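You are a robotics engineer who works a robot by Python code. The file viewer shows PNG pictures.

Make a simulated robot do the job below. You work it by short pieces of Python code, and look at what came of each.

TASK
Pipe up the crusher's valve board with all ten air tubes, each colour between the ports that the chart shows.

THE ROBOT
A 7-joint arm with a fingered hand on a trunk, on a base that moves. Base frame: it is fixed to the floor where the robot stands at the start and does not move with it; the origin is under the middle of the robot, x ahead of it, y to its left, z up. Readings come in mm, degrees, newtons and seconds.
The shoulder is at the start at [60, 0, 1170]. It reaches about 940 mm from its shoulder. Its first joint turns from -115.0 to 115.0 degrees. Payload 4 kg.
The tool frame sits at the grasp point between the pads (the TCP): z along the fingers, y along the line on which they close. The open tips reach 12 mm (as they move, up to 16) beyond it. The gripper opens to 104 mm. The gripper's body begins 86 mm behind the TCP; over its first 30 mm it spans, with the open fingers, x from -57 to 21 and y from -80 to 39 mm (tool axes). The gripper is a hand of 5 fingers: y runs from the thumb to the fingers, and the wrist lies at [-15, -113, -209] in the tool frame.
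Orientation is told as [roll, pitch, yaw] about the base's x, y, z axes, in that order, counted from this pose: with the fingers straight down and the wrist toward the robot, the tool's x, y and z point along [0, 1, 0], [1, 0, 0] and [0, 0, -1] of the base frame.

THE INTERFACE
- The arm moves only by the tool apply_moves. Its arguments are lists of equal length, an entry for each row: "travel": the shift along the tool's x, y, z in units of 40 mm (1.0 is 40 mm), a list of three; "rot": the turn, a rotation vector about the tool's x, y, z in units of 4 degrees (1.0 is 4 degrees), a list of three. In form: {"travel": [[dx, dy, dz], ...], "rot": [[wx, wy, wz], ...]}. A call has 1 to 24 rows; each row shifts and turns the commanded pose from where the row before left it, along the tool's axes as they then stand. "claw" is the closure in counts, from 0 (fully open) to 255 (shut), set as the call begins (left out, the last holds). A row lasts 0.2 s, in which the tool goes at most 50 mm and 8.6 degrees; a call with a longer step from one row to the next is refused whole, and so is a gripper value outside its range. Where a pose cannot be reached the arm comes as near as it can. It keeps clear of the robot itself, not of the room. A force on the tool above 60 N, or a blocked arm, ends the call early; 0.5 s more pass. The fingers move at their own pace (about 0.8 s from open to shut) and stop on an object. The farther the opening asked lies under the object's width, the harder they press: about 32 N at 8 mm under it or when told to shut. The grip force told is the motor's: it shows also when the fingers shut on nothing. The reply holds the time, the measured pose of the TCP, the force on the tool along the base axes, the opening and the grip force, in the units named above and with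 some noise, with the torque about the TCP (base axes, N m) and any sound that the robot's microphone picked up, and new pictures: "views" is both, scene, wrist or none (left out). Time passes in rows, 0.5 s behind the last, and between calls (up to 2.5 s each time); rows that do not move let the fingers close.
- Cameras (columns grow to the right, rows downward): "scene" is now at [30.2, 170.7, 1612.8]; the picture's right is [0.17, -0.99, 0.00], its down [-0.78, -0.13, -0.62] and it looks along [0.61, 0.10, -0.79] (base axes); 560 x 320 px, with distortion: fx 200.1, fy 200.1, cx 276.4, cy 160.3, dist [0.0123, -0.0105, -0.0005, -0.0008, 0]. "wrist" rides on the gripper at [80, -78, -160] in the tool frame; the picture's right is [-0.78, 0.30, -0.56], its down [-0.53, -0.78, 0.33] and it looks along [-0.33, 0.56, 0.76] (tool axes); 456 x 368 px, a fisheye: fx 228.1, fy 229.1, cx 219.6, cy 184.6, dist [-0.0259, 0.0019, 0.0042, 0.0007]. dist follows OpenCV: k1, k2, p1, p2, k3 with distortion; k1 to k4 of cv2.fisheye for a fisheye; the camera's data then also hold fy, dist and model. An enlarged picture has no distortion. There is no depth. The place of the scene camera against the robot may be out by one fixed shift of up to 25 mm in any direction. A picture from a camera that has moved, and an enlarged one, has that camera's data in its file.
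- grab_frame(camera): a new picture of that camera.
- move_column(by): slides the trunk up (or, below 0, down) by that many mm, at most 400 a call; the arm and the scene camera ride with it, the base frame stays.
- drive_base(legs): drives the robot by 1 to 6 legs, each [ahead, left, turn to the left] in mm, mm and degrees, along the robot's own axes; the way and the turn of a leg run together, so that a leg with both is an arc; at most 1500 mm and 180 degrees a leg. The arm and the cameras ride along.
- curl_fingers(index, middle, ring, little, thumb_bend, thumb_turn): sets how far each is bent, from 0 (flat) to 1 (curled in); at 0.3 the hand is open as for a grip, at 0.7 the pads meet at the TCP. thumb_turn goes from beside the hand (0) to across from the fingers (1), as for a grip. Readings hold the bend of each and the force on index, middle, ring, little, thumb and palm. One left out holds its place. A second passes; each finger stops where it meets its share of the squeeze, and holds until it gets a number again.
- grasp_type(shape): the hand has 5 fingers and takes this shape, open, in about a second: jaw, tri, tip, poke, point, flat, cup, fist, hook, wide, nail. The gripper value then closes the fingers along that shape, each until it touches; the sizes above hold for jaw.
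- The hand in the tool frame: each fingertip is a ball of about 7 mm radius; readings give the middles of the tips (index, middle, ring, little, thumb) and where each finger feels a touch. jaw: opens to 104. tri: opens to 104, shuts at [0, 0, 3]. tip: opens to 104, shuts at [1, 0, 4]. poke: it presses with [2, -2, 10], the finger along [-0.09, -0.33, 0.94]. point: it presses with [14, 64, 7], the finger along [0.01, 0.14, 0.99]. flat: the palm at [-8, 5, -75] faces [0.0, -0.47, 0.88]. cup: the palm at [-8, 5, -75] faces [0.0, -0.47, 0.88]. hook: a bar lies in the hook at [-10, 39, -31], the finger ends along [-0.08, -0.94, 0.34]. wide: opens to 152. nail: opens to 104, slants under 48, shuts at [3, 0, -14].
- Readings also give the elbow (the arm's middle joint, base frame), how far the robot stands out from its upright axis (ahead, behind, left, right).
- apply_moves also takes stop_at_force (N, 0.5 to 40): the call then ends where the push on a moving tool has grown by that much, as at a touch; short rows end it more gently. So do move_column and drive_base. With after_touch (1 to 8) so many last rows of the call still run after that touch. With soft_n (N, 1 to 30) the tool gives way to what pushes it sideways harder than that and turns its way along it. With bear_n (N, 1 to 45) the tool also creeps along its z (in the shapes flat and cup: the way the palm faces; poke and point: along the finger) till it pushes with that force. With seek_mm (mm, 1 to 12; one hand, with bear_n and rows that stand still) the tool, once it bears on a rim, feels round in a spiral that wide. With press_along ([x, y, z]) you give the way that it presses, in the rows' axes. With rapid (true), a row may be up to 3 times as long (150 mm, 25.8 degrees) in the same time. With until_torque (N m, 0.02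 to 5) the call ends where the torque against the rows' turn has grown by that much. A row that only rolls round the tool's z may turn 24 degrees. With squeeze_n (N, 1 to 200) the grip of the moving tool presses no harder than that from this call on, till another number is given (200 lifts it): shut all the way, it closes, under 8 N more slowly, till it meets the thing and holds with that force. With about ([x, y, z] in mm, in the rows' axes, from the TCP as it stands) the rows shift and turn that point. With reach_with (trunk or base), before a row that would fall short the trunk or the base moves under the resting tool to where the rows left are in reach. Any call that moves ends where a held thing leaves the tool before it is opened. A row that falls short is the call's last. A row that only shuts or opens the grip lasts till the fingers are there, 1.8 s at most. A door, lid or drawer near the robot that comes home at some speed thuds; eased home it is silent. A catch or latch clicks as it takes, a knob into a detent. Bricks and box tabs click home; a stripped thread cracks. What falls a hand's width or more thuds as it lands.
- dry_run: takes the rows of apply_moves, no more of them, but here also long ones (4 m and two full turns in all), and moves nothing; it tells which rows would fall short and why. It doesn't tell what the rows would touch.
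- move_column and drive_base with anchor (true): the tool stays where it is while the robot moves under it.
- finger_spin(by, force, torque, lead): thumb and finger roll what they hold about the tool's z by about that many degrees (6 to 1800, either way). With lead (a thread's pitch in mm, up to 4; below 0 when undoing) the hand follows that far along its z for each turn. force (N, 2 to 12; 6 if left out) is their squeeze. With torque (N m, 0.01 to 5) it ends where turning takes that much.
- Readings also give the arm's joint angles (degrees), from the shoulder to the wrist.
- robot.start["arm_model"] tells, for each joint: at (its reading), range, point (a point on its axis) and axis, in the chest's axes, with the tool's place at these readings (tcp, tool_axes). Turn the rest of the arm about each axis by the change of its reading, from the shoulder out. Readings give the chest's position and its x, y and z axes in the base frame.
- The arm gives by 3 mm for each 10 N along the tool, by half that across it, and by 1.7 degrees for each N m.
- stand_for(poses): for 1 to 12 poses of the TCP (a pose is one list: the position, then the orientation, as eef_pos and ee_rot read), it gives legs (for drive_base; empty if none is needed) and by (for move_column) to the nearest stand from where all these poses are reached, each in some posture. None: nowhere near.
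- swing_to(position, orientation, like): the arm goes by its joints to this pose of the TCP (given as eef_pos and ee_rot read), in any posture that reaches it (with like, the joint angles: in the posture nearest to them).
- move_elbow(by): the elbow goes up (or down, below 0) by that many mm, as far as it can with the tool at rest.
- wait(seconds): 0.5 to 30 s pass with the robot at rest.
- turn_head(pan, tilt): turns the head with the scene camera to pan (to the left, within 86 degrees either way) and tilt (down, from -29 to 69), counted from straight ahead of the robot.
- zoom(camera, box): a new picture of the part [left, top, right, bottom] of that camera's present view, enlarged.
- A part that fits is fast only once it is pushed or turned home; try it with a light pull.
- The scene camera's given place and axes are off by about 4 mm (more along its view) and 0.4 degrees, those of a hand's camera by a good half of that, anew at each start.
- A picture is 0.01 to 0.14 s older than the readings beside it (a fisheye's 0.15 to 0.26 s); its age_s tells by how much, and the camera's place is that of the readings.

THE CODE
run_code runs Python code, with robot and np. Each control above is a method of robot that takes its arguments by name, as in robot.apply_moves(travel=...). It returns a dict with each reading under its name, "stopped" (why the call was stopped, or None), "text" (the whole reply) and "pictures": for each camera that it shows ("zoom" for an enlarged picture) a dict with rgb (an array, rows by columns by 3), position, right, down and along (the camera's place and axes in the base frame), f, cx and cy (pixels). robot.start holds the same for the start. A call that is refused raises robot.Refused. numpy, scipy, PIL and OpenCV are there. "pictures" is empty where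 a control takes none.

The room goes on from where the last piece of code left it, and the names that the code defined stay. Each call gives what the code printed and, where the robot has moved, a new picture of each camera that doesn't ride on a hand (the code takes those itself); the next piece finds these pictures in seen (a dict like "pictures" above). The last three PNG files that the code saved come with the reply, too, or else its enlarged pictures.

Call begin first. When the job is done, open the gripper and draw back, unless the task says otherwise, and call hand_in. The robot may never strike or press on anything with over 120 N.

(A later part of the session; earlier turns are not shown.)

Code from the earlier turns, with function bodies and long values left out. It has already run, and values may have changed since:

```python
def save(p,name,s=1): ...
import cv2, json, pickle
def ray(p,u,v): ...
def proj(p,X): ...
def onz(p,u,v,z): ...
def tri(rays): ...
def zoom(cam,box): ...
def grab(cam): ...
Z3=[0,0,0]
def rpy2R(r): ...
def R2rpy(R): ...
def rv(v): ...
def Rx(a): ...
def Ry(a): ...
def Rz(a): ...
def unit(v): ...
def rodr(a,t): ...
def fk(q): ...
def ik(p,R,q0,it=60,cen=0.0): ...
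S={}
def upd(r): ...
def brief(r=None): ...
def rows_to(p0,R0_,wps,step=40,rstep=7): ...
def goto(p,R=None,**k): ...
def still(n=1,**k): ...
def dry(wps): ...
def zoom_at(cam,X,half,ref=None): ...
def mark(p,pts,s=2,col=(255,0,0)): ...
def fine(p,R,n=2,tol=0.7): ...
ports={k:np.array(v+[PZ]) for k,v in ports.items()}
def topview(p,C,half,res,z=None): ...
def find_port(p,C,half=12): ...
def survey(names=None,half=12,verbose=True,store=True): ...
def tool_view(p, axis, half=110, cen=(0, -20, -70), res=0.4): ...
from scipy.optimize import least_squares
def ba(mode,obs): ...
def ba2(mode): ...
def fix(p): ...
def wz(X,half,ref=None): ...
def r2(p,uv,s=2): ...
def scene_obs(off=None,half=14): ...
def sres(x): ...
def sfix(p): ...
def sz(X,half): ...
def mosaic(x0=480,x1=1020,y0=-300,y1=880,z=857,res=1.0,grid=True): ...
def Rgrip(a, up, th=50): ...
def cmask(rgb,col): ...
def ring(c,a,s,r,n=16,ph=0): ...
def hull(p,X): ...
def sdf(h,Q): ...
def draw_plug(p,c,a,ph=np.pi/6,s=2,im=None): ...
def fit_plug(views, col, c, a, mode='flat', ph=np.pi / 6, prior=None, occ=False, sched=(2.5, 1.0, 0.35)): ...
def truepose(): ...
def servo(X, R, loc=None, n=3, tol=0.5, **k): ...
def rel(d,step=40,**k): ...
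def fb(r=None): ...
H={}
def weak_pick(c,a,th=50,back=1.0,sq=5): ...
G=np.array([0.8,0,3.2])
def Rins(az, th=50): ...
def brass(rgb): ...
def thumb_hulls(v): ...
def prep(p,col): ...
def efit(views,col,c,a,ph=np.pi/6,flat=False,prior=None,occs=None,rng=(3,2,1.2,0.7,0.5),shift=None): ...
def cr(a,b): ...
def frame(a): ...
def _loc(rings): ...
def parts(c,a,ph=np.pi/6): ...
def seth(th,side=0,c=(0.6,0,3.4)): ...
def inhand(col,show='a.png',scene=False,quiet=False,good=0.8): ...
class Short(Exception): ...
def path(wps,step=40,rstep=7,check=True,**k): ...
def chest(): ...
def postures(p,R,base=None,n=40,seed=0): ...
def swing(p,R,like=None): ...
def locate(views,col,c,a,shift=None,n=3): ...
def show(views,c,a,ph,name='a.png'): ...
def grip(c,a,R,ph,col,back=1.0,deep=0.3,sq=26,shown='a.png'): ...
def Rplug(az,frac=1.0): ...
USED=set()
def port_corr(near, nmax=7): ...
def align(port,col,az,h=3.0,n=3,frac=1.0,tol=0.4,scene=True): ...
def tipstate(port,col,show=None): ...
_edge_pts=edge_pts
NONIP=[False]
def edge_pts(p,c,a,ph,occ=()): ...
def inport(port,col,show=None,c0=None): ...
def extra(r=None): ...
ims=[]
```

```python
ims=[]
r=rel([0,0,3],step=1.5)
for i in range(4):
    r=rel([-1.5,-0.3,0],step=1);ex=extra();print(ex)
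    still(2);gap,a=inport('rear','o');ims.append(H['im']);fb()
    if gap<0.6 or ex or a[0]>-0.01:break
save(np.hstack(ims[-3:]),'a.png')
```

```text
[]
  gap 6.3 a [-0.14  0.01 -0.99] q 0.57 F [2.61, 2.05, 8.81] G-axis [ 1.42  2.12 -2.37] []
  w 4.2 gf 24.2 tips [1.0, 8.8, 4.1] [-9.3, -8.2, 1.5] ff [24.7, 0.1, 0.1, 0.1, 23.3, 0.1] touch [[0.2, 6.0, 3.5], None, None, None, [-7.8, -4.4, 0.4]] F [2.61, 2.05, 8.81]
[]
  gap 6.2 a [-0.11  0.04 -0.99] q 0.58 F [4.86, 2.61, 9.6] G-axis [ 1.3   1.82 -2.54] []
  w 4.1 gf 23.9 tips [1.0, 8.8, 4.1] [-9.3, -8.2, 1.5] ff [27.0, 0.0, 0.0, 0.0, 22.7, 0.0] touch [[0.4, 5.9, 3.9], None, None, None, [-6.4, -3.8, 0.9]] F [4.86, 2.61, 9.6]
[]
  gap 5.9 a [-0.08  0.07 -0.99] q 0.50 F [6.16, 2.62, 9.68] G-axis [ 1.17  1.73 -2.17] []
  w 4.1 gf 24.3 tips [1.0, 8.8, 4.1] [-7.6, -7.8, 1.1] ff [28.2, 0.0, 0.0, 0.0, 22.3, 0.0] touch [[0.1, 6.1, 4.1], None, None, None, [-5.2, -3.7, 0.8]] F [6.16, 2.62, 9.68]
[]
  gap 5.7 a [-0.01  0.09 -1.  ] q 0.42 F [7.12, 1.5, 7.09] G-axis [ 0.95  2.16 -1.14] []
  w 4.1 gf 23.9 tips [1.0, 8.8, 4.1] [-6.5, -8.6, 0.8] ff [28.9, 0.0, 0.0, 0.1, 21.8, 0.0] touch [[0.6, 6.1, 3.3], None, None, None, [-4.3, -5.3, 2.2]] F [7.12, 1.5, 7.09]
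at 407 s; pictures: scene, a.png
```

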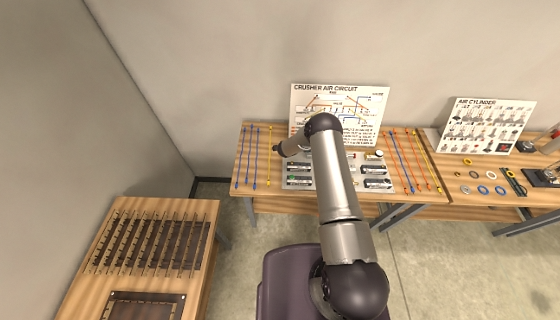

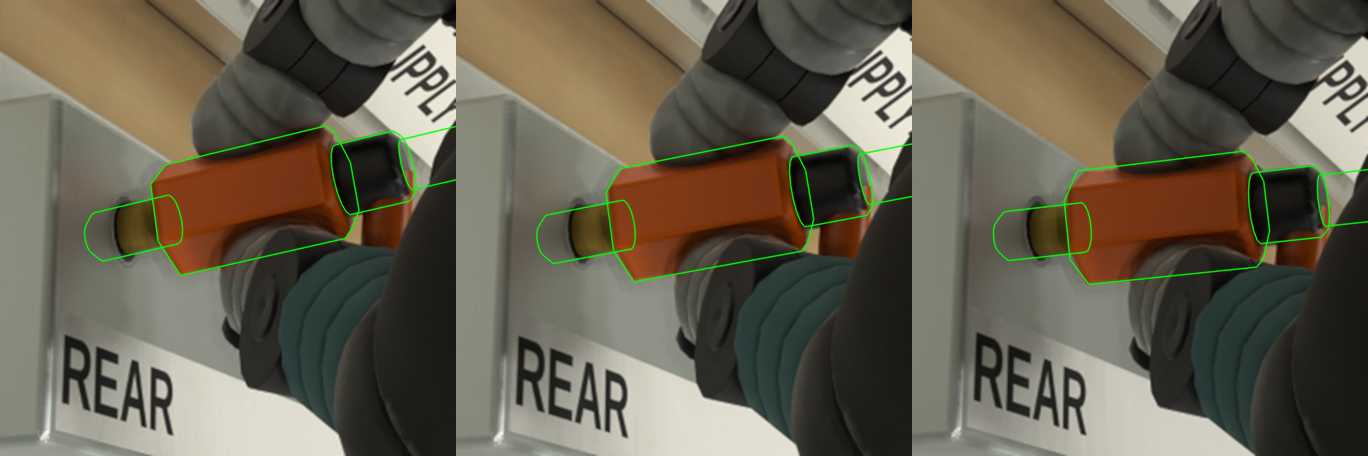

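```python
r=rel([3,0.8,2],step=1.5);r=still(3,squeeze_n=8);fb();r=still(4,claw=210);fb()
gap,a=inport('rear','o','a.png')
```

```text
w 5.0 gf 8.3 tips [2.9, 9.2, 5.2] [-6.1, -10.4, 1.7] ff [11.7, 0.0, 0.0, 0.0, 10.2, 0.1] touch [[1.1, 5.4, 4.0], None, None, None, [-3.9, -6.4, 2.2]] F [2.88, 0.63, 6.3]
  w 19.6 gf 0.1 tips [0.4, 15.9, 3.5] [-0.2, -16.6, 3.4] ff [0.1, 0.0, 0.0, 0.0, 0.1, 0.0] touch None F [0.05, 0.3, 0.02]
  gap 5.7 a [ 0.04 -0.05 -1.  ] q 0.71 F [0.05, 0.3, 0.02] G-axis [ 2.22 -0.08 -0.06] []
at 412 s; pictures: scene, a.png
```

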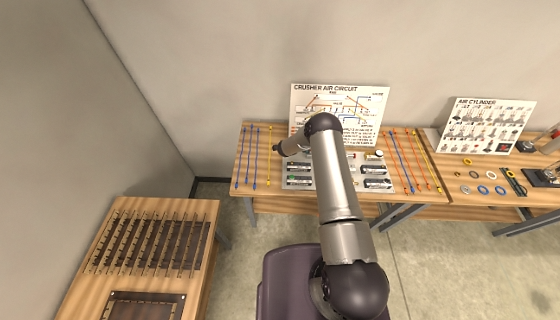

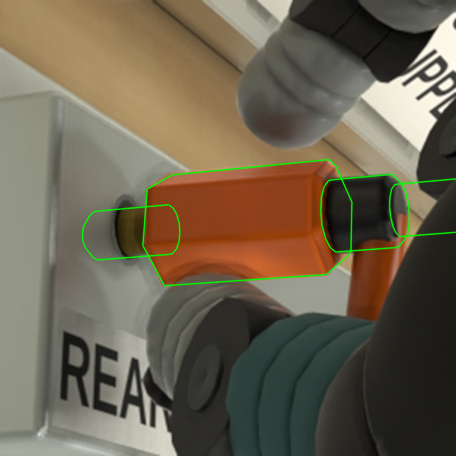

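```python
P=ports['rear'];R=Rins(72,22)
servo(P+[0,0,5.7+15],R,step=4,rstep=3,n=1)
def servo_port(port,dz,R,n=2):
    P=ports[port]
    for i in range(n):
        p,Rt=truepose();f,ks=port_corr(P,5);e=P+[0,0,dz]-f(p+Rt@G)
        if np.linalg.norm(e)<0.45:break
        goto(S['p']+e,R@Rt.T@S['R'],step=3);still(1)
    print('  last err',e)
servo_port('rear',5.7+14.5,R,3)
r=still(5,claw=255,squeeze_n=16);fb();ims=[];gap,a=inport('rear','o',c0=16.7);ims.append(H['im'])
for i in range(6):
    r=rel([0,0,-2],step=1);ex=extra();print(ex)
    still(2);gap,a=inport('rear','o',c0=gap+11);ims.append(H['im']);fb()
    if S['r']['mean force'][2]>18 or gap<0.6 or ex:break
save(np.hstack([ims[0]]+ims[-2:]),'a.png')
```

```text
last err [-0.41  0.92 -0.18]
  w 7.5 gf 16.4 tips [4.1, 10.2, 3.7] [0.9, -11.1, 3.2] ff [14.0, 0.0, 0.0, 0.0, 13.7, 0.0] touch [[2.1, 5.4, 5.5], None, None, None, [0.0, -5.9, 2.6]] F [0.83, -0.64, 0.69]
  gap 5.3 a [-0.    0.01 -1.  ] q 0.67 F [0.83, -0.64, 0.69] G-axis [-0.18  1.19  4.78] []
[]
  gap 5.2 a [-0.02 -0.01 -1.  ] q 0.64 F [0.78, -1.14, 3.72] G-axis [-0.    1.15  4.14] []
  w 7.5 gf 15.8 tips [4.1, 10.2, 3.7] [0.9, -11.1, 3.2] ff [13.8, 0.0, 0.0, 0.0, 14.3, 0.0] touch [[2.4, 6.8, 4.7], None, None, None, [0.1, -5.6, 2.9]] F [0.78, -1.14, 3.72]
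[]
  gap 5.2 a [-0.02  0.   -1.  ] q 0.65 F [1.46, -0.67, 6.09] G-axis [-0.05  1.3   3.64] []
  w 7.5 gf 16.1 tips [4.1, 10.2, 3.7] [-1.0, -11.2, 2.0] ff [14.4, 0.0, 0.1, 0.1, 14.4, 0.0] touch [[1.7, 7.1, 4.4], None, None, None, [-1.5, -6.3, 2.8]] F [1.46, -0.67, 6.09]
[]
  gap 5.0 a [-0.04  0.01 -1.  ] q 0.66 F [0.94, 0.42, 8.87] G-axis [0.14 1.78 2.95] []
  w 7.6 gf 16.5 tips [4.1, 10.2, 3.7] [-2.2, -10.2, 2.4] ff [14.3, 0.1, 0.1, 0.1, 15.0, 0.0] touch [[2.2, 6.1, 3.9], None, None, None, [-2.2, -6.0, 3.4]] F [0.94, 0.42, 8.87]
[]
  gap 4.3 a [-0.03  0.01 -1.  ] q 0.53 F [1.01, 1.12, 10.61] G-axis [0.96 3.49 0.93] []
  w 7.2 gf 16.1 tips [4.2, 8.3, 2.7] [-4.4, -9.5, 2.4] ff [14.3, 0.0, 0.0, 0.0, 13.3, 0.0] touch [[1.1, 4.6, 4.6], None, None, None, [-5.5, -5.3, 2.9]] F [1.01, 1.12, 10.61]
[]
  gap 3.8 a [-0.02 -0.05 -1.  ] q 0.49 F [2.29, 2.08, 9.28] G-axis [ 1.1   3.31 -0.09] []
  w 7.2 gf 16.0 tips [4.9, 6.5, 2.7] [-5.5, -9.8, 2.5] ff [15.3, 0.1, 0.0, 0.0, 12.7, 0.1] touch [[0.9, 4.1, 3.5], None, None, None, [-5.1, -5.5, 1.5]] F [2.29, 2.08, 9.28]
[]
  gap 2.7 a [-0.04 -0.   -1.  ] q 0.50 F [2.24, 2.8, 10.28] G-axis [ 1.14  4.1  -0.06] []
  w 7.1 gf 15.8 tips [3.7, 5.8, 3.3] [-5.5, -9.8, 2.5] ff [15.9, 0.0, 0.0, 0.1, 13.6, 0.1] touch [[1.3, 4.0, 3.9], None, None, None, [-5.8, -4.5, 2.3]] F [2.24, 2.8, 10.28]
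at 429 s; pictures: scene, a.png
```

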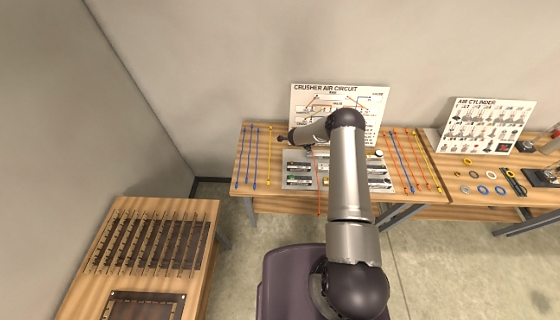

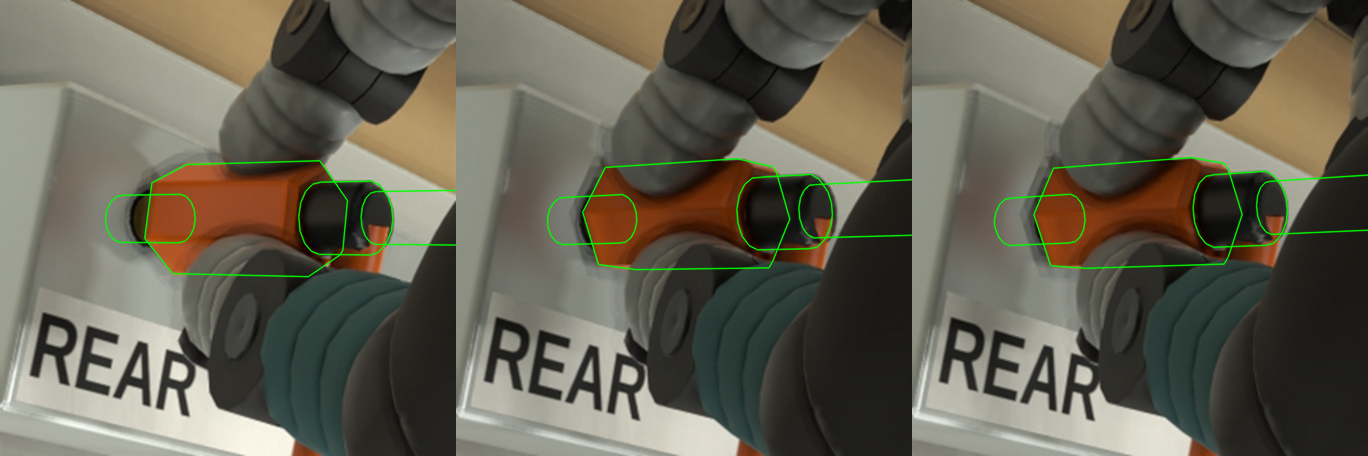

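```python
r=rel([0,0,-4],step=2);print(extra(),r['contact_force'])
still(2);gap,a=inport('rear','o','a.png',c0=12);fb()
```

```text
['heard: snap'] [2.4, 3.5, 13.7]
  gap 1.2 a [-0.05 -0.05 -1.  ] q 0.44 F [2.53, 3.36, 13.86] G-axis [ 1.38  4.02 -0.86] []
  w 7.1 gf 15.7 tips [3.7, 5.8, 3.3] [-6.1, -10.6, 1.3] ff [17.6, 0.1, 0.0, 0.0, 14.8, 0.0] touch [[1.0, 4.4, 4.9], None, None, None, [-5.6, -4.7, 1.8]] F [2.53, 3.36, 13.86]
at 430 s; pictures: scene, a.png
```

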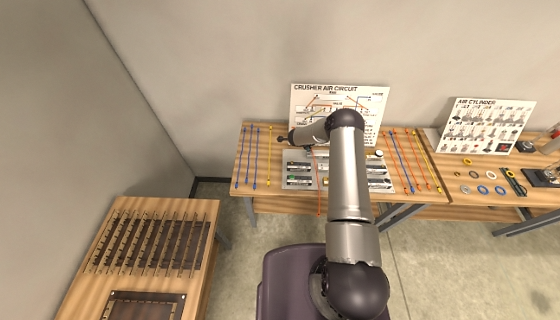

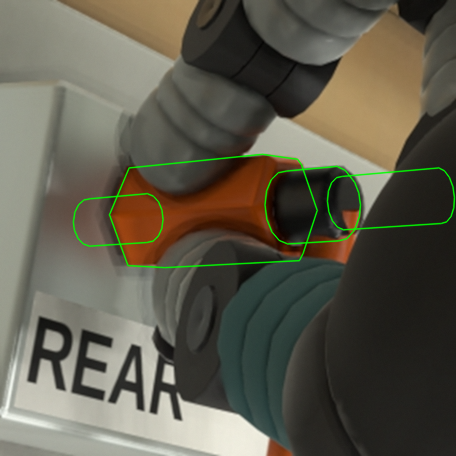

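```python
r=rel([0,-1,7],step=2);still(2);fb()
r=rel([0,0,6],step=1,stop_at_force=3);still(2);fb();print(extra(r))
r=still(4,claw=205);gap,a=inport('rear','o','a.png',c0=12)
r=rel([5,20,25],step=8);still(1)
P=ports['rear'];v=wz(P+[0,0,12],24);s_=sz(P+[0,0,12],8)
NONIP[0]=True;o=efit([v],'o',P+[0,0,11.5],[0,0,-1],H['ph'],prior=lambda c,a:np.r_[(c-P)[:2]/.5,a[:2]/.03]);NONIP[0]=False;print(o[0]-P,o[3])
save(np.hstack([v['rgb'],cv2.resize(s_['rgb'],(803,456))]),'b.png')
```

```text
w 7.0 gf 15.8 tips [5.2, 6.2, 2.8] [-4.1, -9.7, 2.0] ff [18.1, 0.0, 0.1, 0.0, 12.2, 0.1] touch [[1.2, 4.5, 4.8], None, None, None, [-5.1, -5.0, 2.0]] F [2.92, 3.99, 1.55]
  w 6.2 gf 15.6 tips [4.5, 6.7, 3.0] [-2.9, -10.0, 2.3] ff [18.1, 0.1, 0.0, 0.0, 10.7, 0.0] touch [[2.1, 5.1, 5.0], None, None, None, [-3.9, -3.6, 1.8]] F [4.53, 5.1, 0.35]
[]
  gap 1.2 a [ 0.03 -0.02 -1.  ] q 0.80 F [0.61, 0.77, -0.42] G-axis [0.65 3.61 1.89] []
[ 0.    0.05 11.77] [0.6553295254707336]
at 438 s; pictures: scene, a.png, b.png
```

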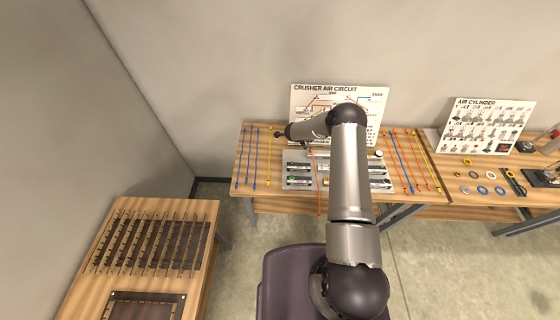

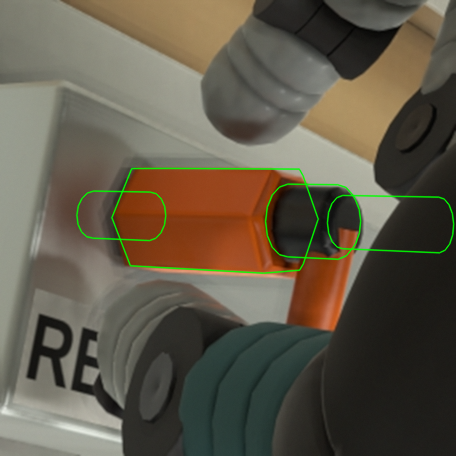

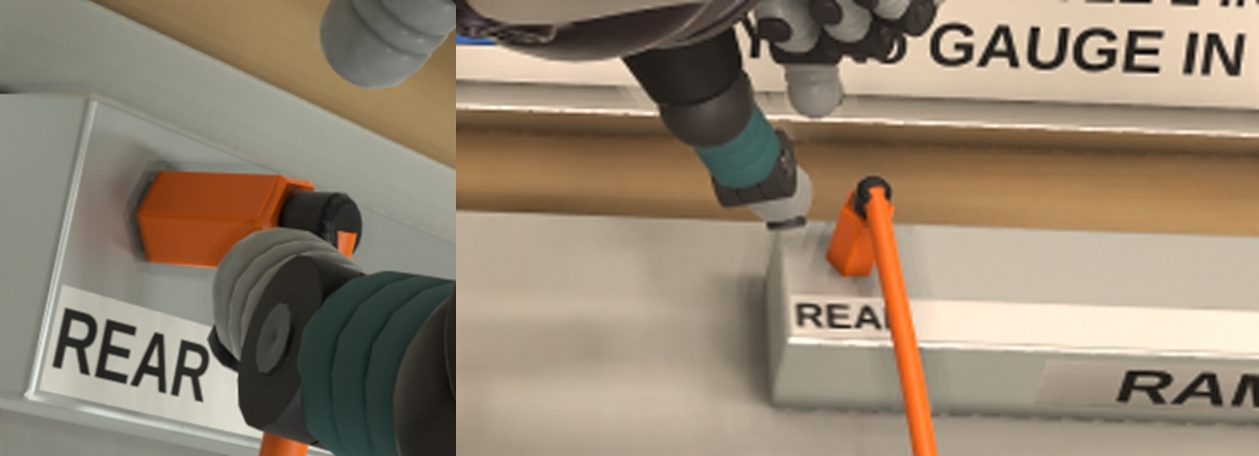

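```python
USED.add('rear')
wps=[([740,480,1020],Rins(80,25)),([560,480,1050],Rins(130,30)),([450,390,960],Rins(180,35))]
r=path(wps,step=30);still(2);brief();print(r['elbow'])
sA=sz([560,400,850],35);save(sA,'a.png',2);wA=fix(grab('wrist'));save(wA,'b.png',2)
```

```text
t 443.2 p [449.0, 391.3, 961.9] rot [-35.0, -0.5, 89.7] F [-0.26, 0.02, -0.02] w 21.3 q [84.1, 77.9, 41.5, 122.9, -165.0, -10.2, -0.6]
[159.5, 118.9, 1397.3]
at 443 s; pictures: scene, a.png, b.png
```

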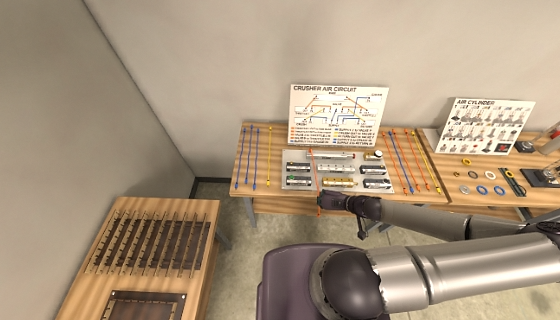

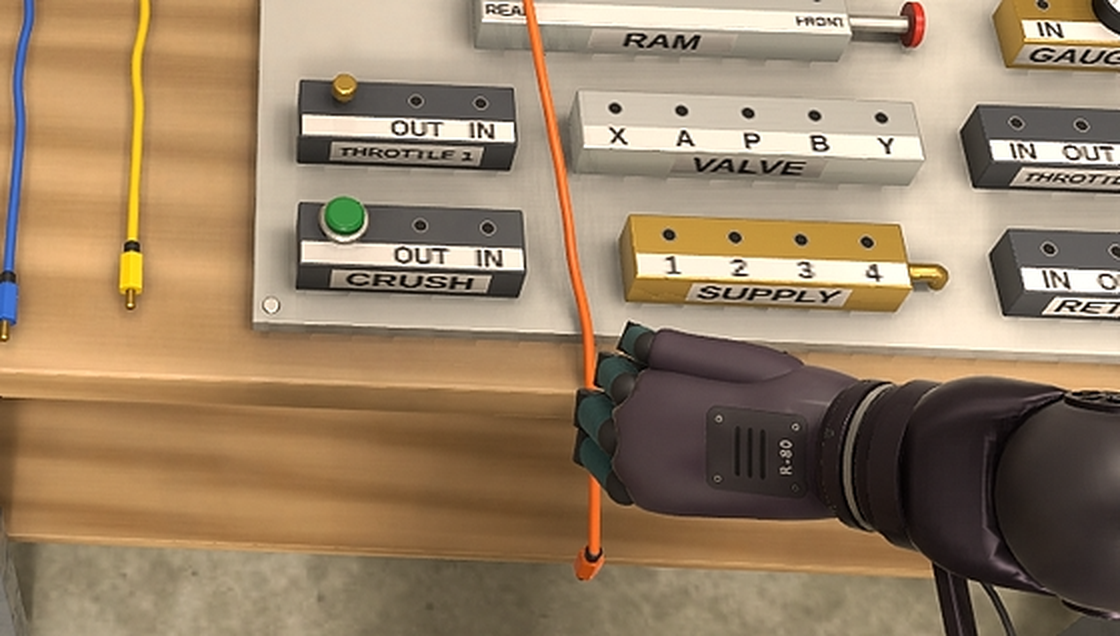

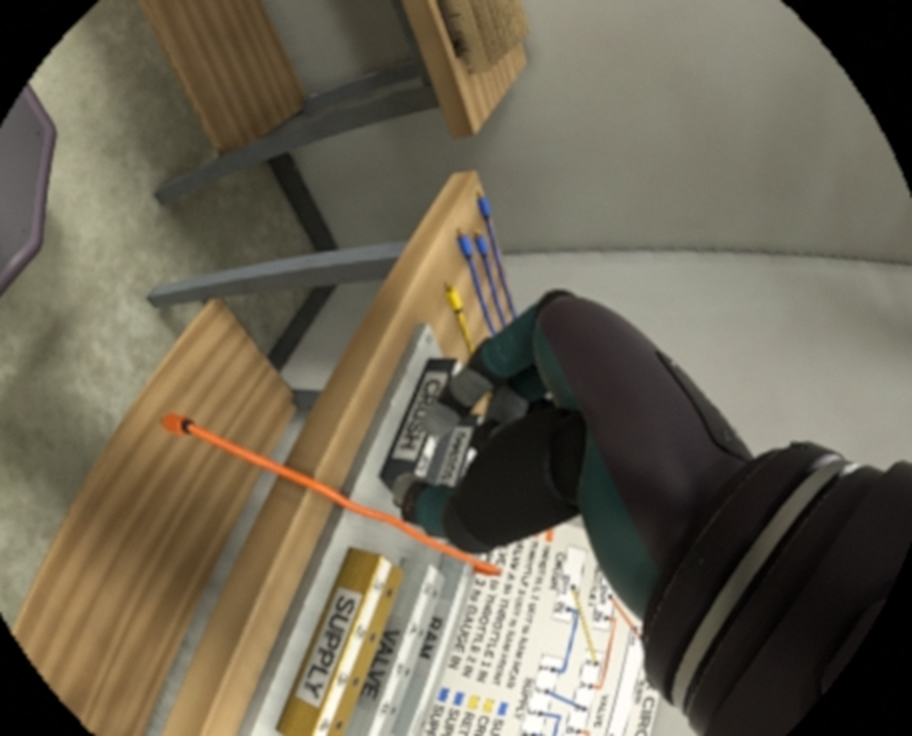

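```python
X,e=tri([r2(sA,(589,565)),r2(wA,(175,424))]);print(X,e)
v=wz(X,18);s_=sz(X,8)
c,a,ph=locate([v,s_],'o',X,[-0.2,0,-1],shift=[1e-3,1.5]);show([v,s_],c,a,ph)
```

```text
[448.06 383.27 768.9 ] [0.22149232925493786, 0.22149232925494083]
plug c [448.29 383.13 772.43] a [-0. -0. -1.] q [0.96 0.92] shift [-0.    0.   -0.91 -0.02]
at 443 s; pictures: a.png
```

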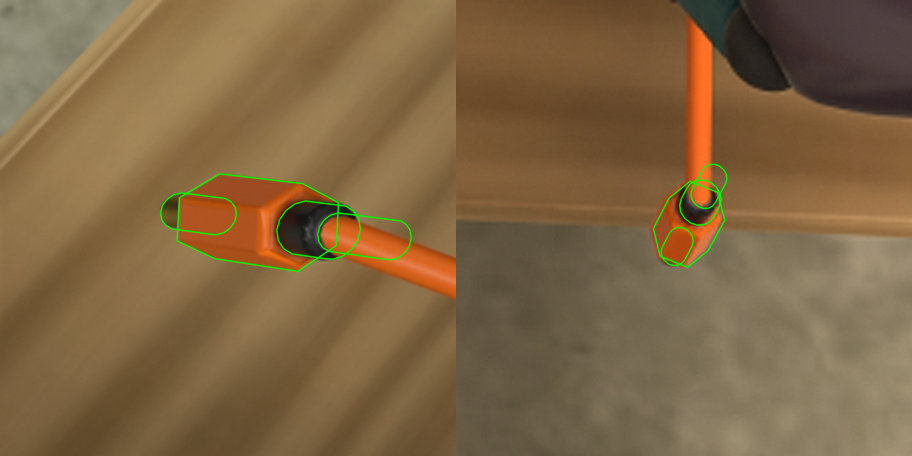

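```python
F1=[50,60,10,120,-90,-45,-60]
def swing_like(p,R,like=F1,cen=0.0):
    cp,CA=chest();q,e,er=ik(CA.T@(np.array(p)-cp),CA.T@R,like);assert e<2,(q,e);return swing(p,R,q)
vA=v;cA=c.copy();R=Rins(180,28)
swing_like([420,383,900],R);brief()
def approach_hanging(c,ph,col,R,vprev,claw=195):
    still(1,claw=claw);e=R@unit(cr(R.T@np.array([0,0,-1.]),(0,1,0)))
    servo(c-38*e+[0,0,30],R,n=1,step=25);v1_=wz(c,24)
    o=efit([vprev,v1_],col,c,[0,0,-1],ph,occs=[(),thumb_hulls(v1_)],shift=[0.4,0.4],rng=(4,2,1.2,0.7,0.5));print(o)
    show([vprev,v1_],*o[:3]);return o
o=approach_hanging(cA,ph,'o',R,vA);save(grab('wrist'),'b.png',2)
```

```text
t 445.5 p [420.5, 382.3, 900.3] rot [-28.0, -0.2, 90.0] F [0.6, 0.5, -0.2] w 21.3 q [45.7, 70.4, 3.1, 117.5, -94.8, -41.3, -52.0]
(array([449.12, 383.54, 770.76]), array([-0.01, -0.01, -1.  ]), np.float64(0.6365323530637866), [0.970365583896637, 0.9814101457595825], array([ 0.1 ,  0.04, -0.11, -0.06]))
at 448 s; pictures: scene, a.png, b.png
```

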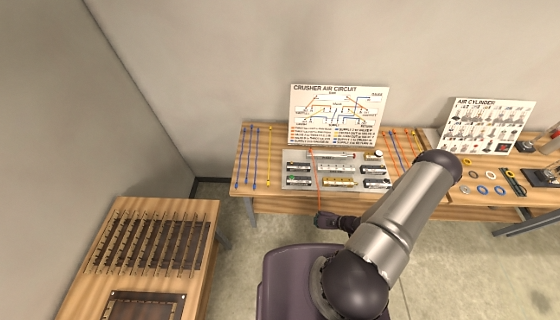

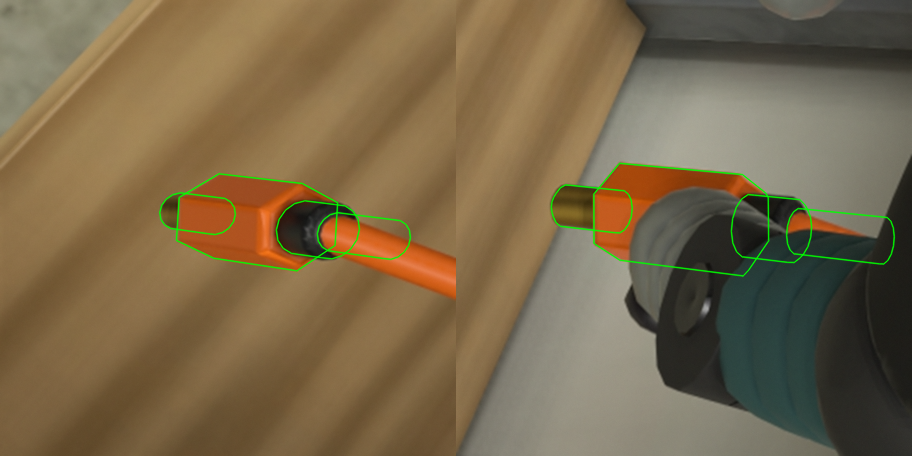

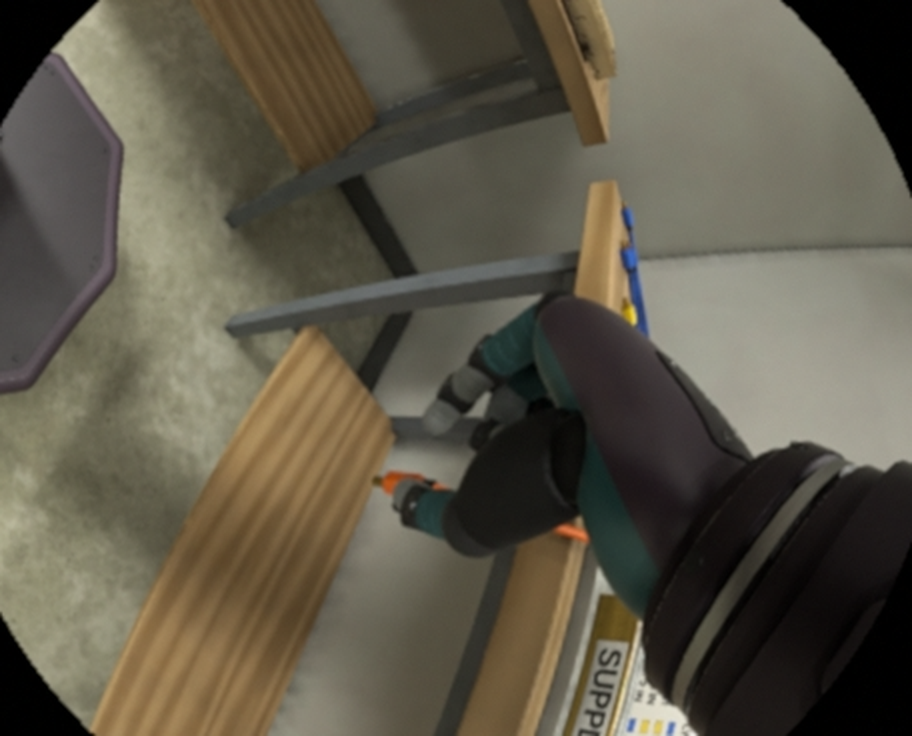

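```python
def close_check(col,sq=10,shown='a.png'):
    r=still(5,claw=255,squeeze_n=sq);fb();inhand(col,shown);ft=np.array(r['fingertips']);q=H['c']-(ft[0]+ft[4])/2
    return q@H['a'],q@unit(cr(H['a'],(0,1,0)))
g=np.array([448.5,383.3,775.0])
servo(g+[-18,0,3],R,n=1,step=12);print(servo(g,R,step=6)-g)
seth(28,0,G+3*np.array([0.47,0,0.88]));H['ph']=o[2];close_check('o')
```

```text
[ 0.85 -0.06  0.86]
  w 9.0 gf 9.8 tips [0.1, 8.8, 4.0] [0.3, -13.1, 2.2] ff [9.4, 0.1, 0.0, 0.0, 9.5, 0.1] touch [[1.2, 3.9, 3.6], None, None, None, [0.2, -8.3, 3.3]] F [0.18, -0.07, 0.03]
inhand c [ 3.67 -2.29  6.33] theta 29.0 side -4.3 along 4.5 off -1.5 world a [-0.01 -0.08 -1.  ] tip [447.97 379.13 749.83] q 0.89
at 455 s; pictures: scene, a.png
```

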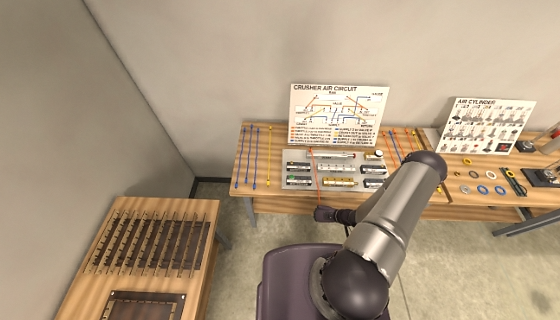

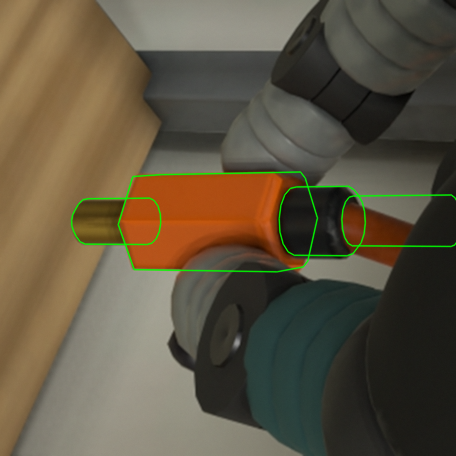

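```python
still(2,squeeze_n=17)
r=path([([435,375,830],R),([435,350,900],R),([470,320,950],R)],step=10);fb();still(1)
save(sz([600,400,900],35),'a.png',2);inhand('o','c.png');save(grab('wrist'),'b.png',2)
```

```text
w 6.3 gf 17.1 tips [2.0, 9.6, 4.3] [0.2, -11.2, 3.8] ff [15.4, 0.0, 0.0, 0.1, 15.9, 0.1] touch [[2.0, 5.1, 4.2], None, None, None, [-0.5, -6.9, 2.9]] F [0.3, 0.1, -0.4]
inhand c [ 3.28 -1.29  8.51] theta 30.1 side -5.5 along 5.0 off 0.4 world a [-0.04 -0.09 -1.  ] tip [469.48 315.85 917.85] q 0.89
at 461 s; pictures: scene, a.png, c.png, b.png
```

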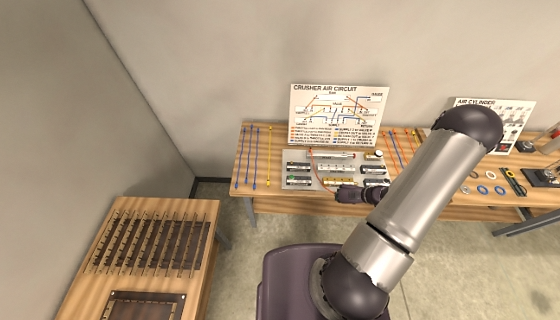

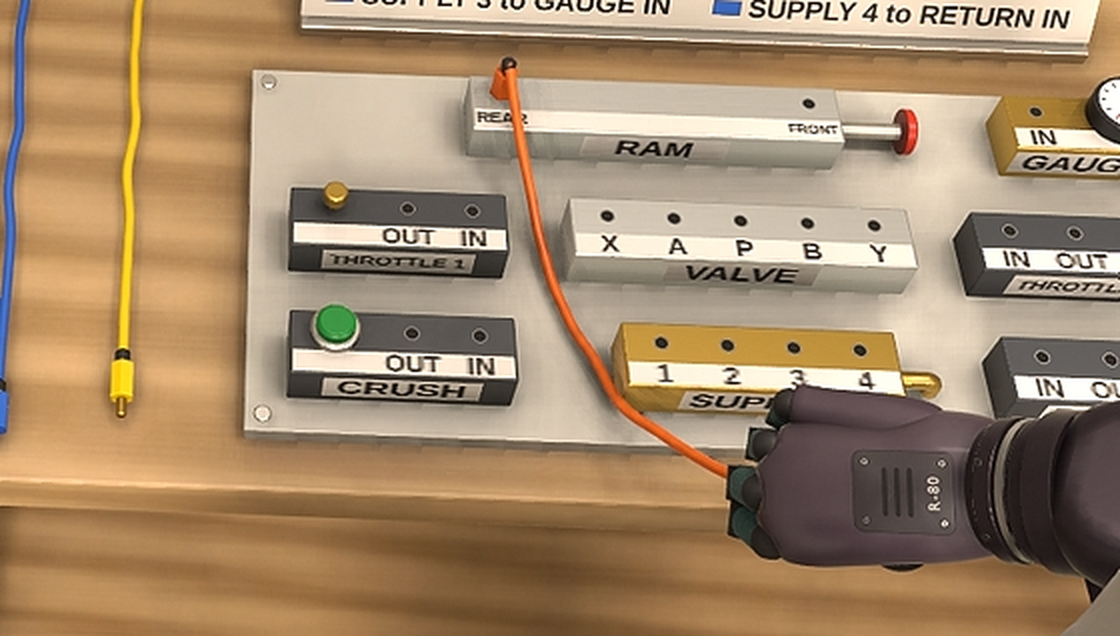

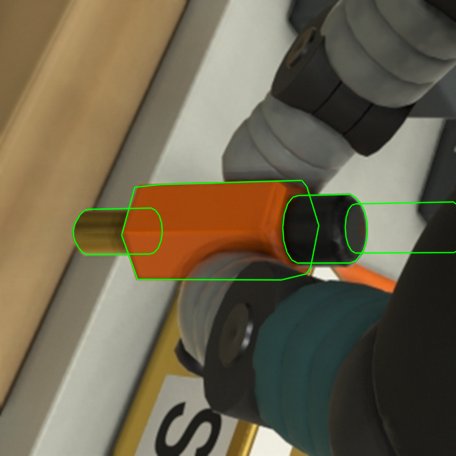

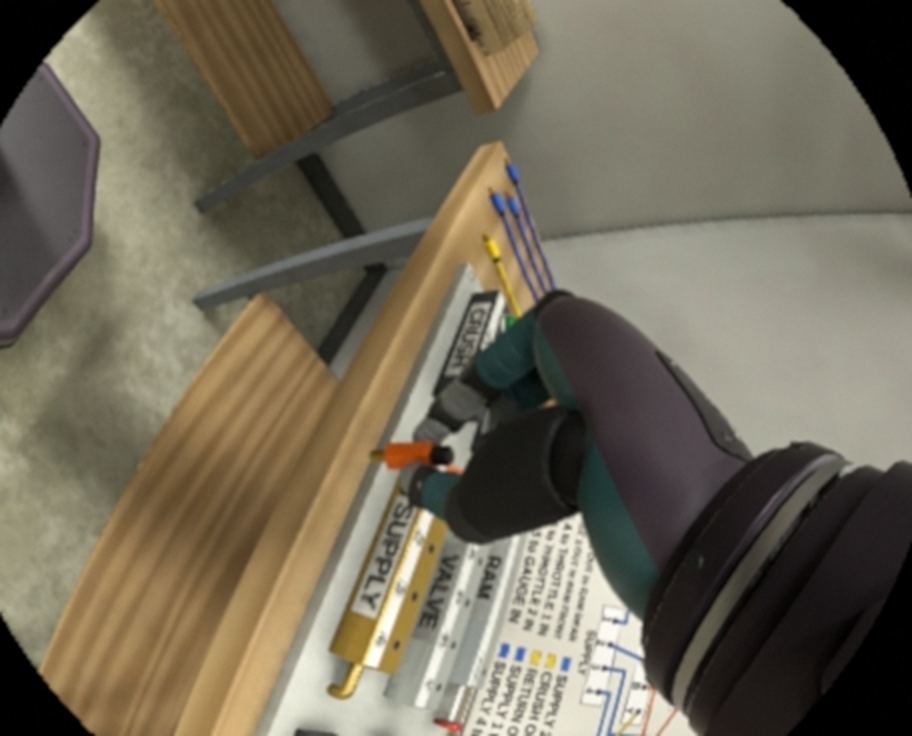

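```python
R=Rins(180,30)
wps=[([485,370,1030],R),([526,551,1040],R),([625,650,1040],R),([745,686,1020],R),([745,660,965],R)]
r=path(wps,step=14);fb();brief();still(1)
save(sz([700,540,900],35),'a.png',2)
r=path([([690,610,955],R),([668,540,950],Rins(190,30)),([672,480,945],Rins(195,30))],step=8,rstep=3);fb();still(1);brief()
save(sz([700,540,900],35),'b.png',2);save(grab('wrist'),'c.png',2)
```

```text
w 6.2 gf 16.7 tips [1.7, 8.1, 4.0] [0.2, -11.2, 3.8] ff [15.9, 0.1, 0.1, 0.0, 15.7, 0.1] touch [[2.0, 4.1, 3.7], None, None, None, [0.1, -8.0, 3.0]] F [-0.4, -0.7, -0.7]
t 471.8 p [745.3, 658.8, 966.4] rot [-29.9, -0.1, 90.0] F [-0.4, -0.7, -0.7] w 6.2 q [-0.2, 70.9, 14.3, 74.5, -104.0, -23.6, 12.5]
  w 6.2 gf 17.3 tips [1.7, 8.1, 4.0] [-0.4, -11.9, 3.6] ff [15.8, 0.1, 0.0, 0.0, 15.7, 0.1] touch [[0.9, 4.1, 4.9], None, None, None, [-0.1, -7.8, 2.0]] F [0.5, -0.3, -0.5]
t 479.0 p [670.5, 478.7, 945.5] rot [-30.1, 0.1, 105.0] F [0.57, 0.21, 0.0] w 6.2 q [18.1, 69.8, 7.1, 81.7, -117.7, -45.9, -2.9]
at 479 s; pictures: scene, a.png, b.png, c.png
```

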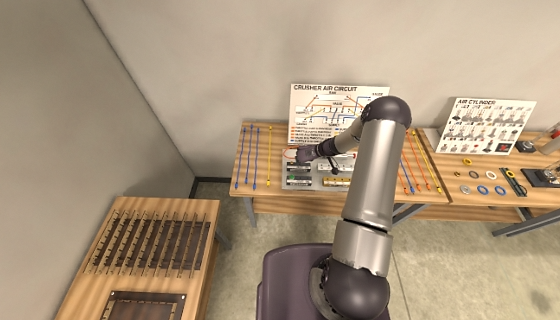

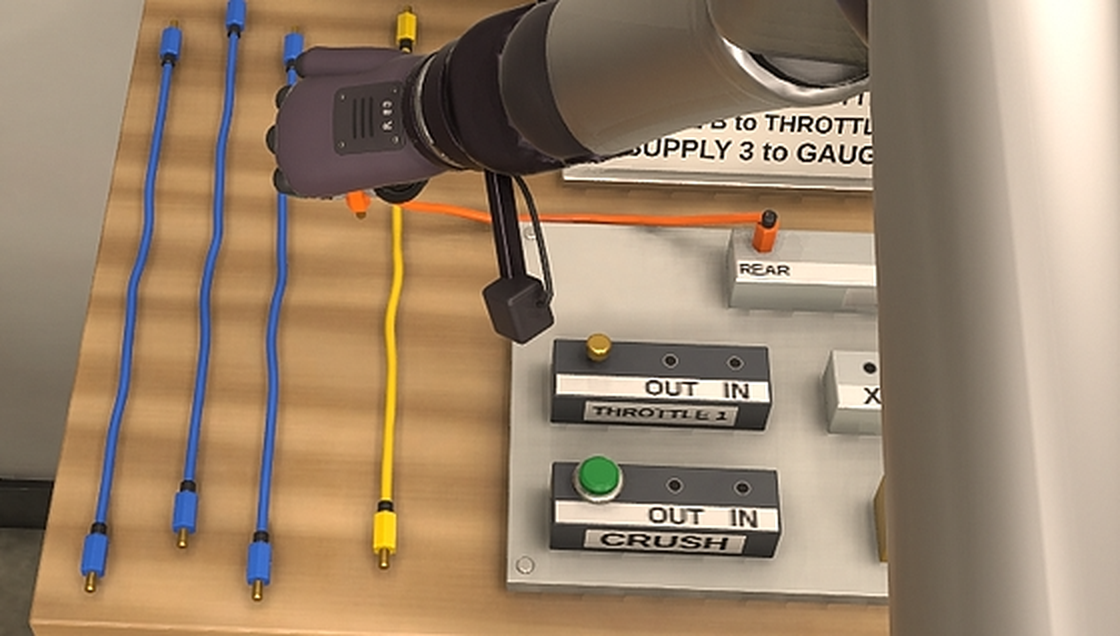

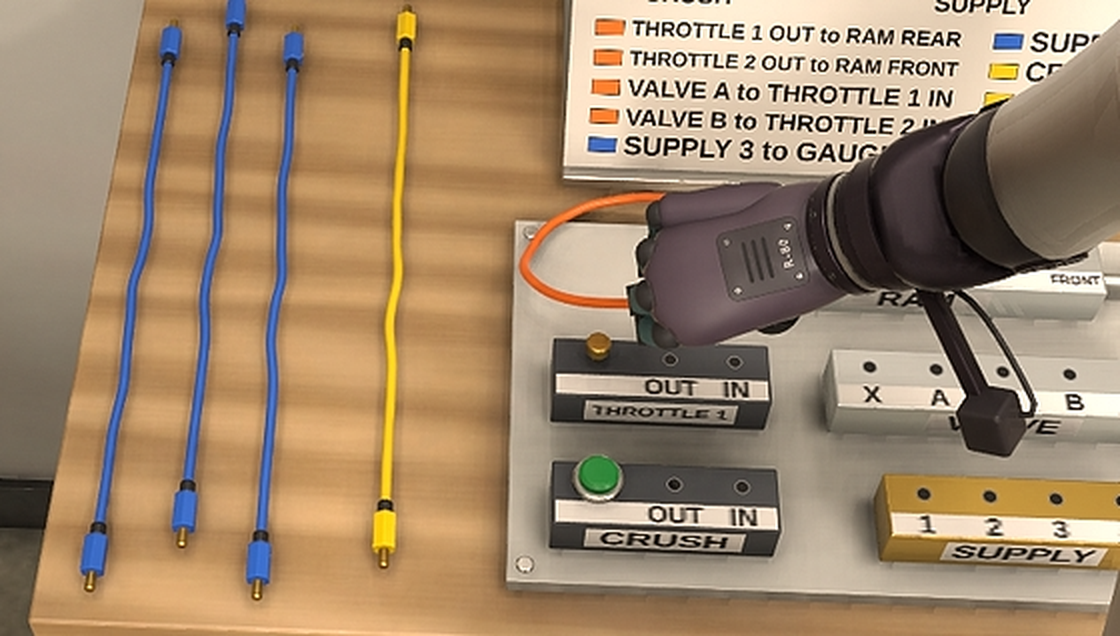

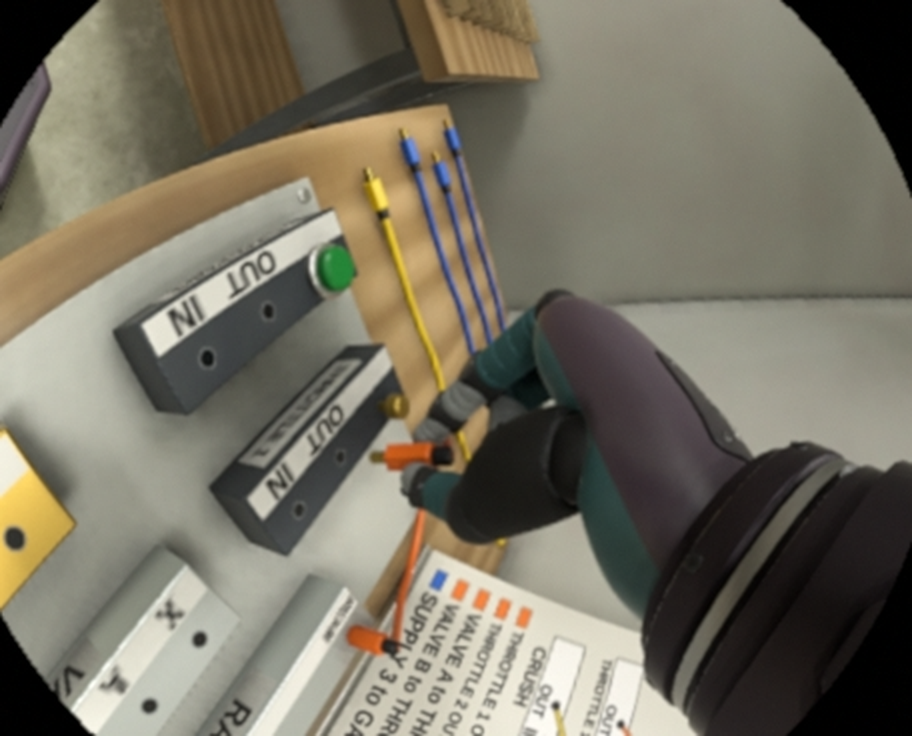

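```python
def heard(r): return [l for l in r['text'].split('\n') if l.startswith('heard')]
def push(port,col,h=3,fmax=15,dmax=13):
    r=rel([0,0,-(h+3.5)],step=2,stop_at_force=6);F=r['contact_force'];print('entry F',F,heard(r))
    if r['stopped']: return False
    r=rel([0,0,-dmax-3],step=3,stop_at_force=fmax);hs=heard(r);print('push F',r['contact_force'],hs);fb()
    return any('snap' in x or 'click' in x for x in hs)
e=align('T1out','o',195);fb()
ok=push('T1out','o',e[2]);still(2);gap,a=inport('T1out','o','b.png',c0=12)
```

```text
tip-port [-4.31 -1.56 22.72] tilt 6.7 th 30.8 side -6.6 q 0.96 corr [ 0.22  0.29 -0.29] 5
tip-port [-0.9  -2.14  4.52] tilt 0.4 th 30.5 side -6.5 q 0.83 corr [-0.69  1.17  0.31] 4
tip-port [0.59 0.81 3.77] tilt 0.2 th 30.4 side -6.4 q 0.85 corr [ 0.34 -0.29  0.81] 4
tip-port [0.53 0.87 3.75] tilt 0.2 th 30.4 side -6.4 q 0.85 corr [ 0.33 -0.23  0.73] 4
  w 6.2 gf 16.9 tips [1.7, 8.1, 4.0] [-0.4, -11.9, 3.6] ff [15.5, 0.0, 0.1, 0.1, 15.8, 0.1] touch [[0.4, 4.5, 3.7], None, None, None, [-0.2, -7.8, 2.6]] F [-0.43, -0.02, -0.22]
entry F [-0.2, -0.3, 2.6] []
STOPPED: stopped in row 6: the force on the tool changed by as much as was asked; the commanded pose now lies on the row's line, as far along as the tool got
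push F [-0.6, -0.3, 4.6] []
  w 6.1 gf 17.4 tips [1.7, 8.1, 4.0] [-3.0, -12.2, 1.9] ff [17.1, 0.0, 0.0, 0.1, 17.2, 0.0] touch [[1.3, 4.9, 4.0], None, None, None, [-2.3, -7.8, 2.0]] F [-0.6, -0.3, 4.6]
  gap 5.6 a [-0.05 -0.08 -1.  ] q 0.74 F [-1.2, -0.67, 3.27] G-axis [-0.7   1.82  2.86] []
at 487 s; pictures: scene, a.png, b.png
```

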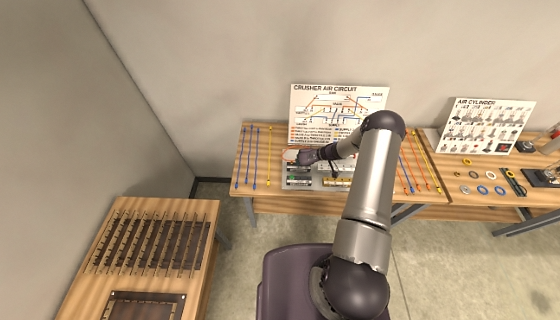

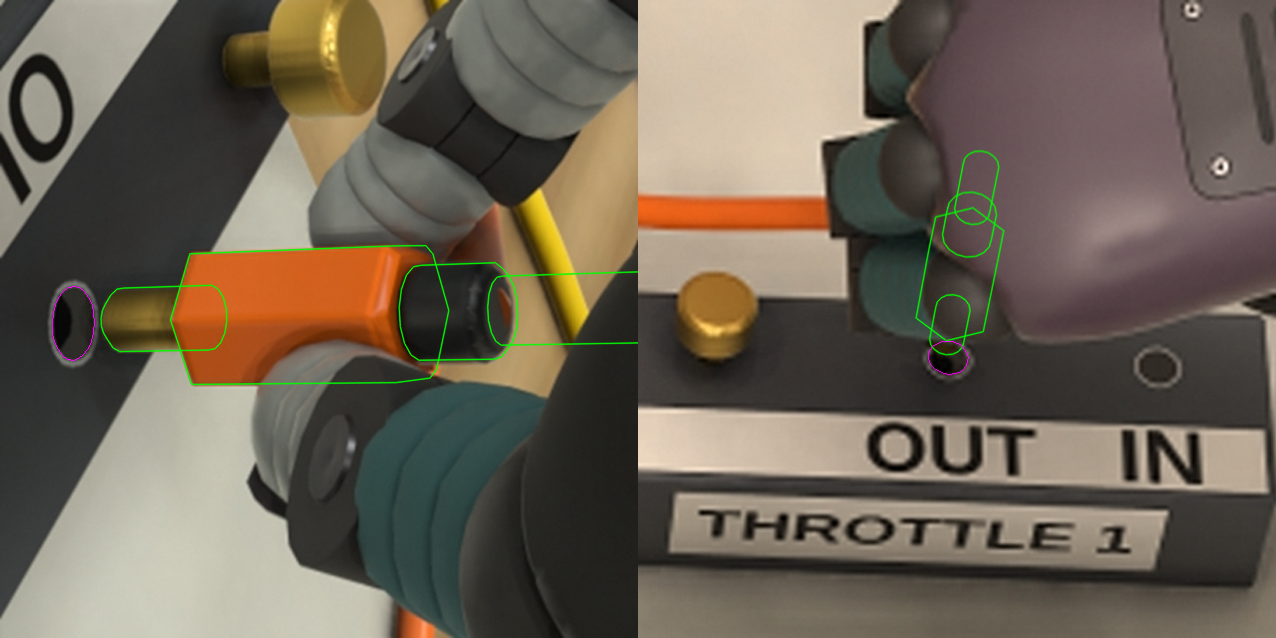

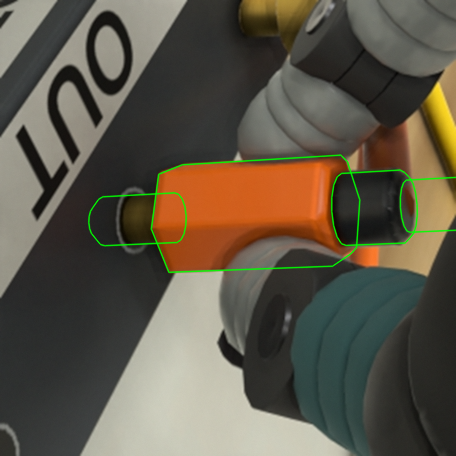

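```python
def bear(n,rows=10,**k):
    pa=(S['R'].T@np.array([0,0,-1.])).tolist()
    r=upd(robot.apply_moves(travel=[Z3]*rows,rot=[Z3]*rows,bear_n=n,press_along=pa,**k));return r
r=rel([-1.2,-2.0,0],step=1);still(2);gap,a=inport('T1out','o',c0=16.5);fb()
z0=S['p'][2];r=bear(14,12);print(extra(r),S['p'][2]-z0);fb();gap,a=inport('T1out','o','b.png',c0=14)
```

```text
gap 5.5 a [-0.02 -0.01 -1.  ] q 0.67 F [-1.07, 2.77, 2.35] G-axis [-1.37  0.99  3.21] []
  w 6.2 gf 16.8 tips [2.5, 9.3, 3.1] [-3.0, -12.2, 1.9] ff [17.9, 0.1, 0.1, 0.0, 14.8, 0.1] touch [[0.4, 5.1, 3.8], None, None, None, [-2.8, -7.3, 1.8]] F [-1.07, 2.77, 2.35]
['heard: snap'] -6.2000000000000455
  w 6.3 gf 17.3 tips [2.5, 9.3, 3.1] [-3.8, -11.1, 2.3] ff [18.4, 0.1, 0.1, 0.0, 16.1, 0.1] touch [[1.2, 4.9, 4.0], None, None, None, [-2.7, -5.9, 1.6]] F [-2.12, 2.68, 10.07]
  gap 0.5 a [-0.02 -0.04 -1.  ] q 0.67 F [-2.12, 2.68, 10.07] G-axis [-1.41  1.    1.95] ['heard: snap']
at 491 s; pictures: scene, b.png
```

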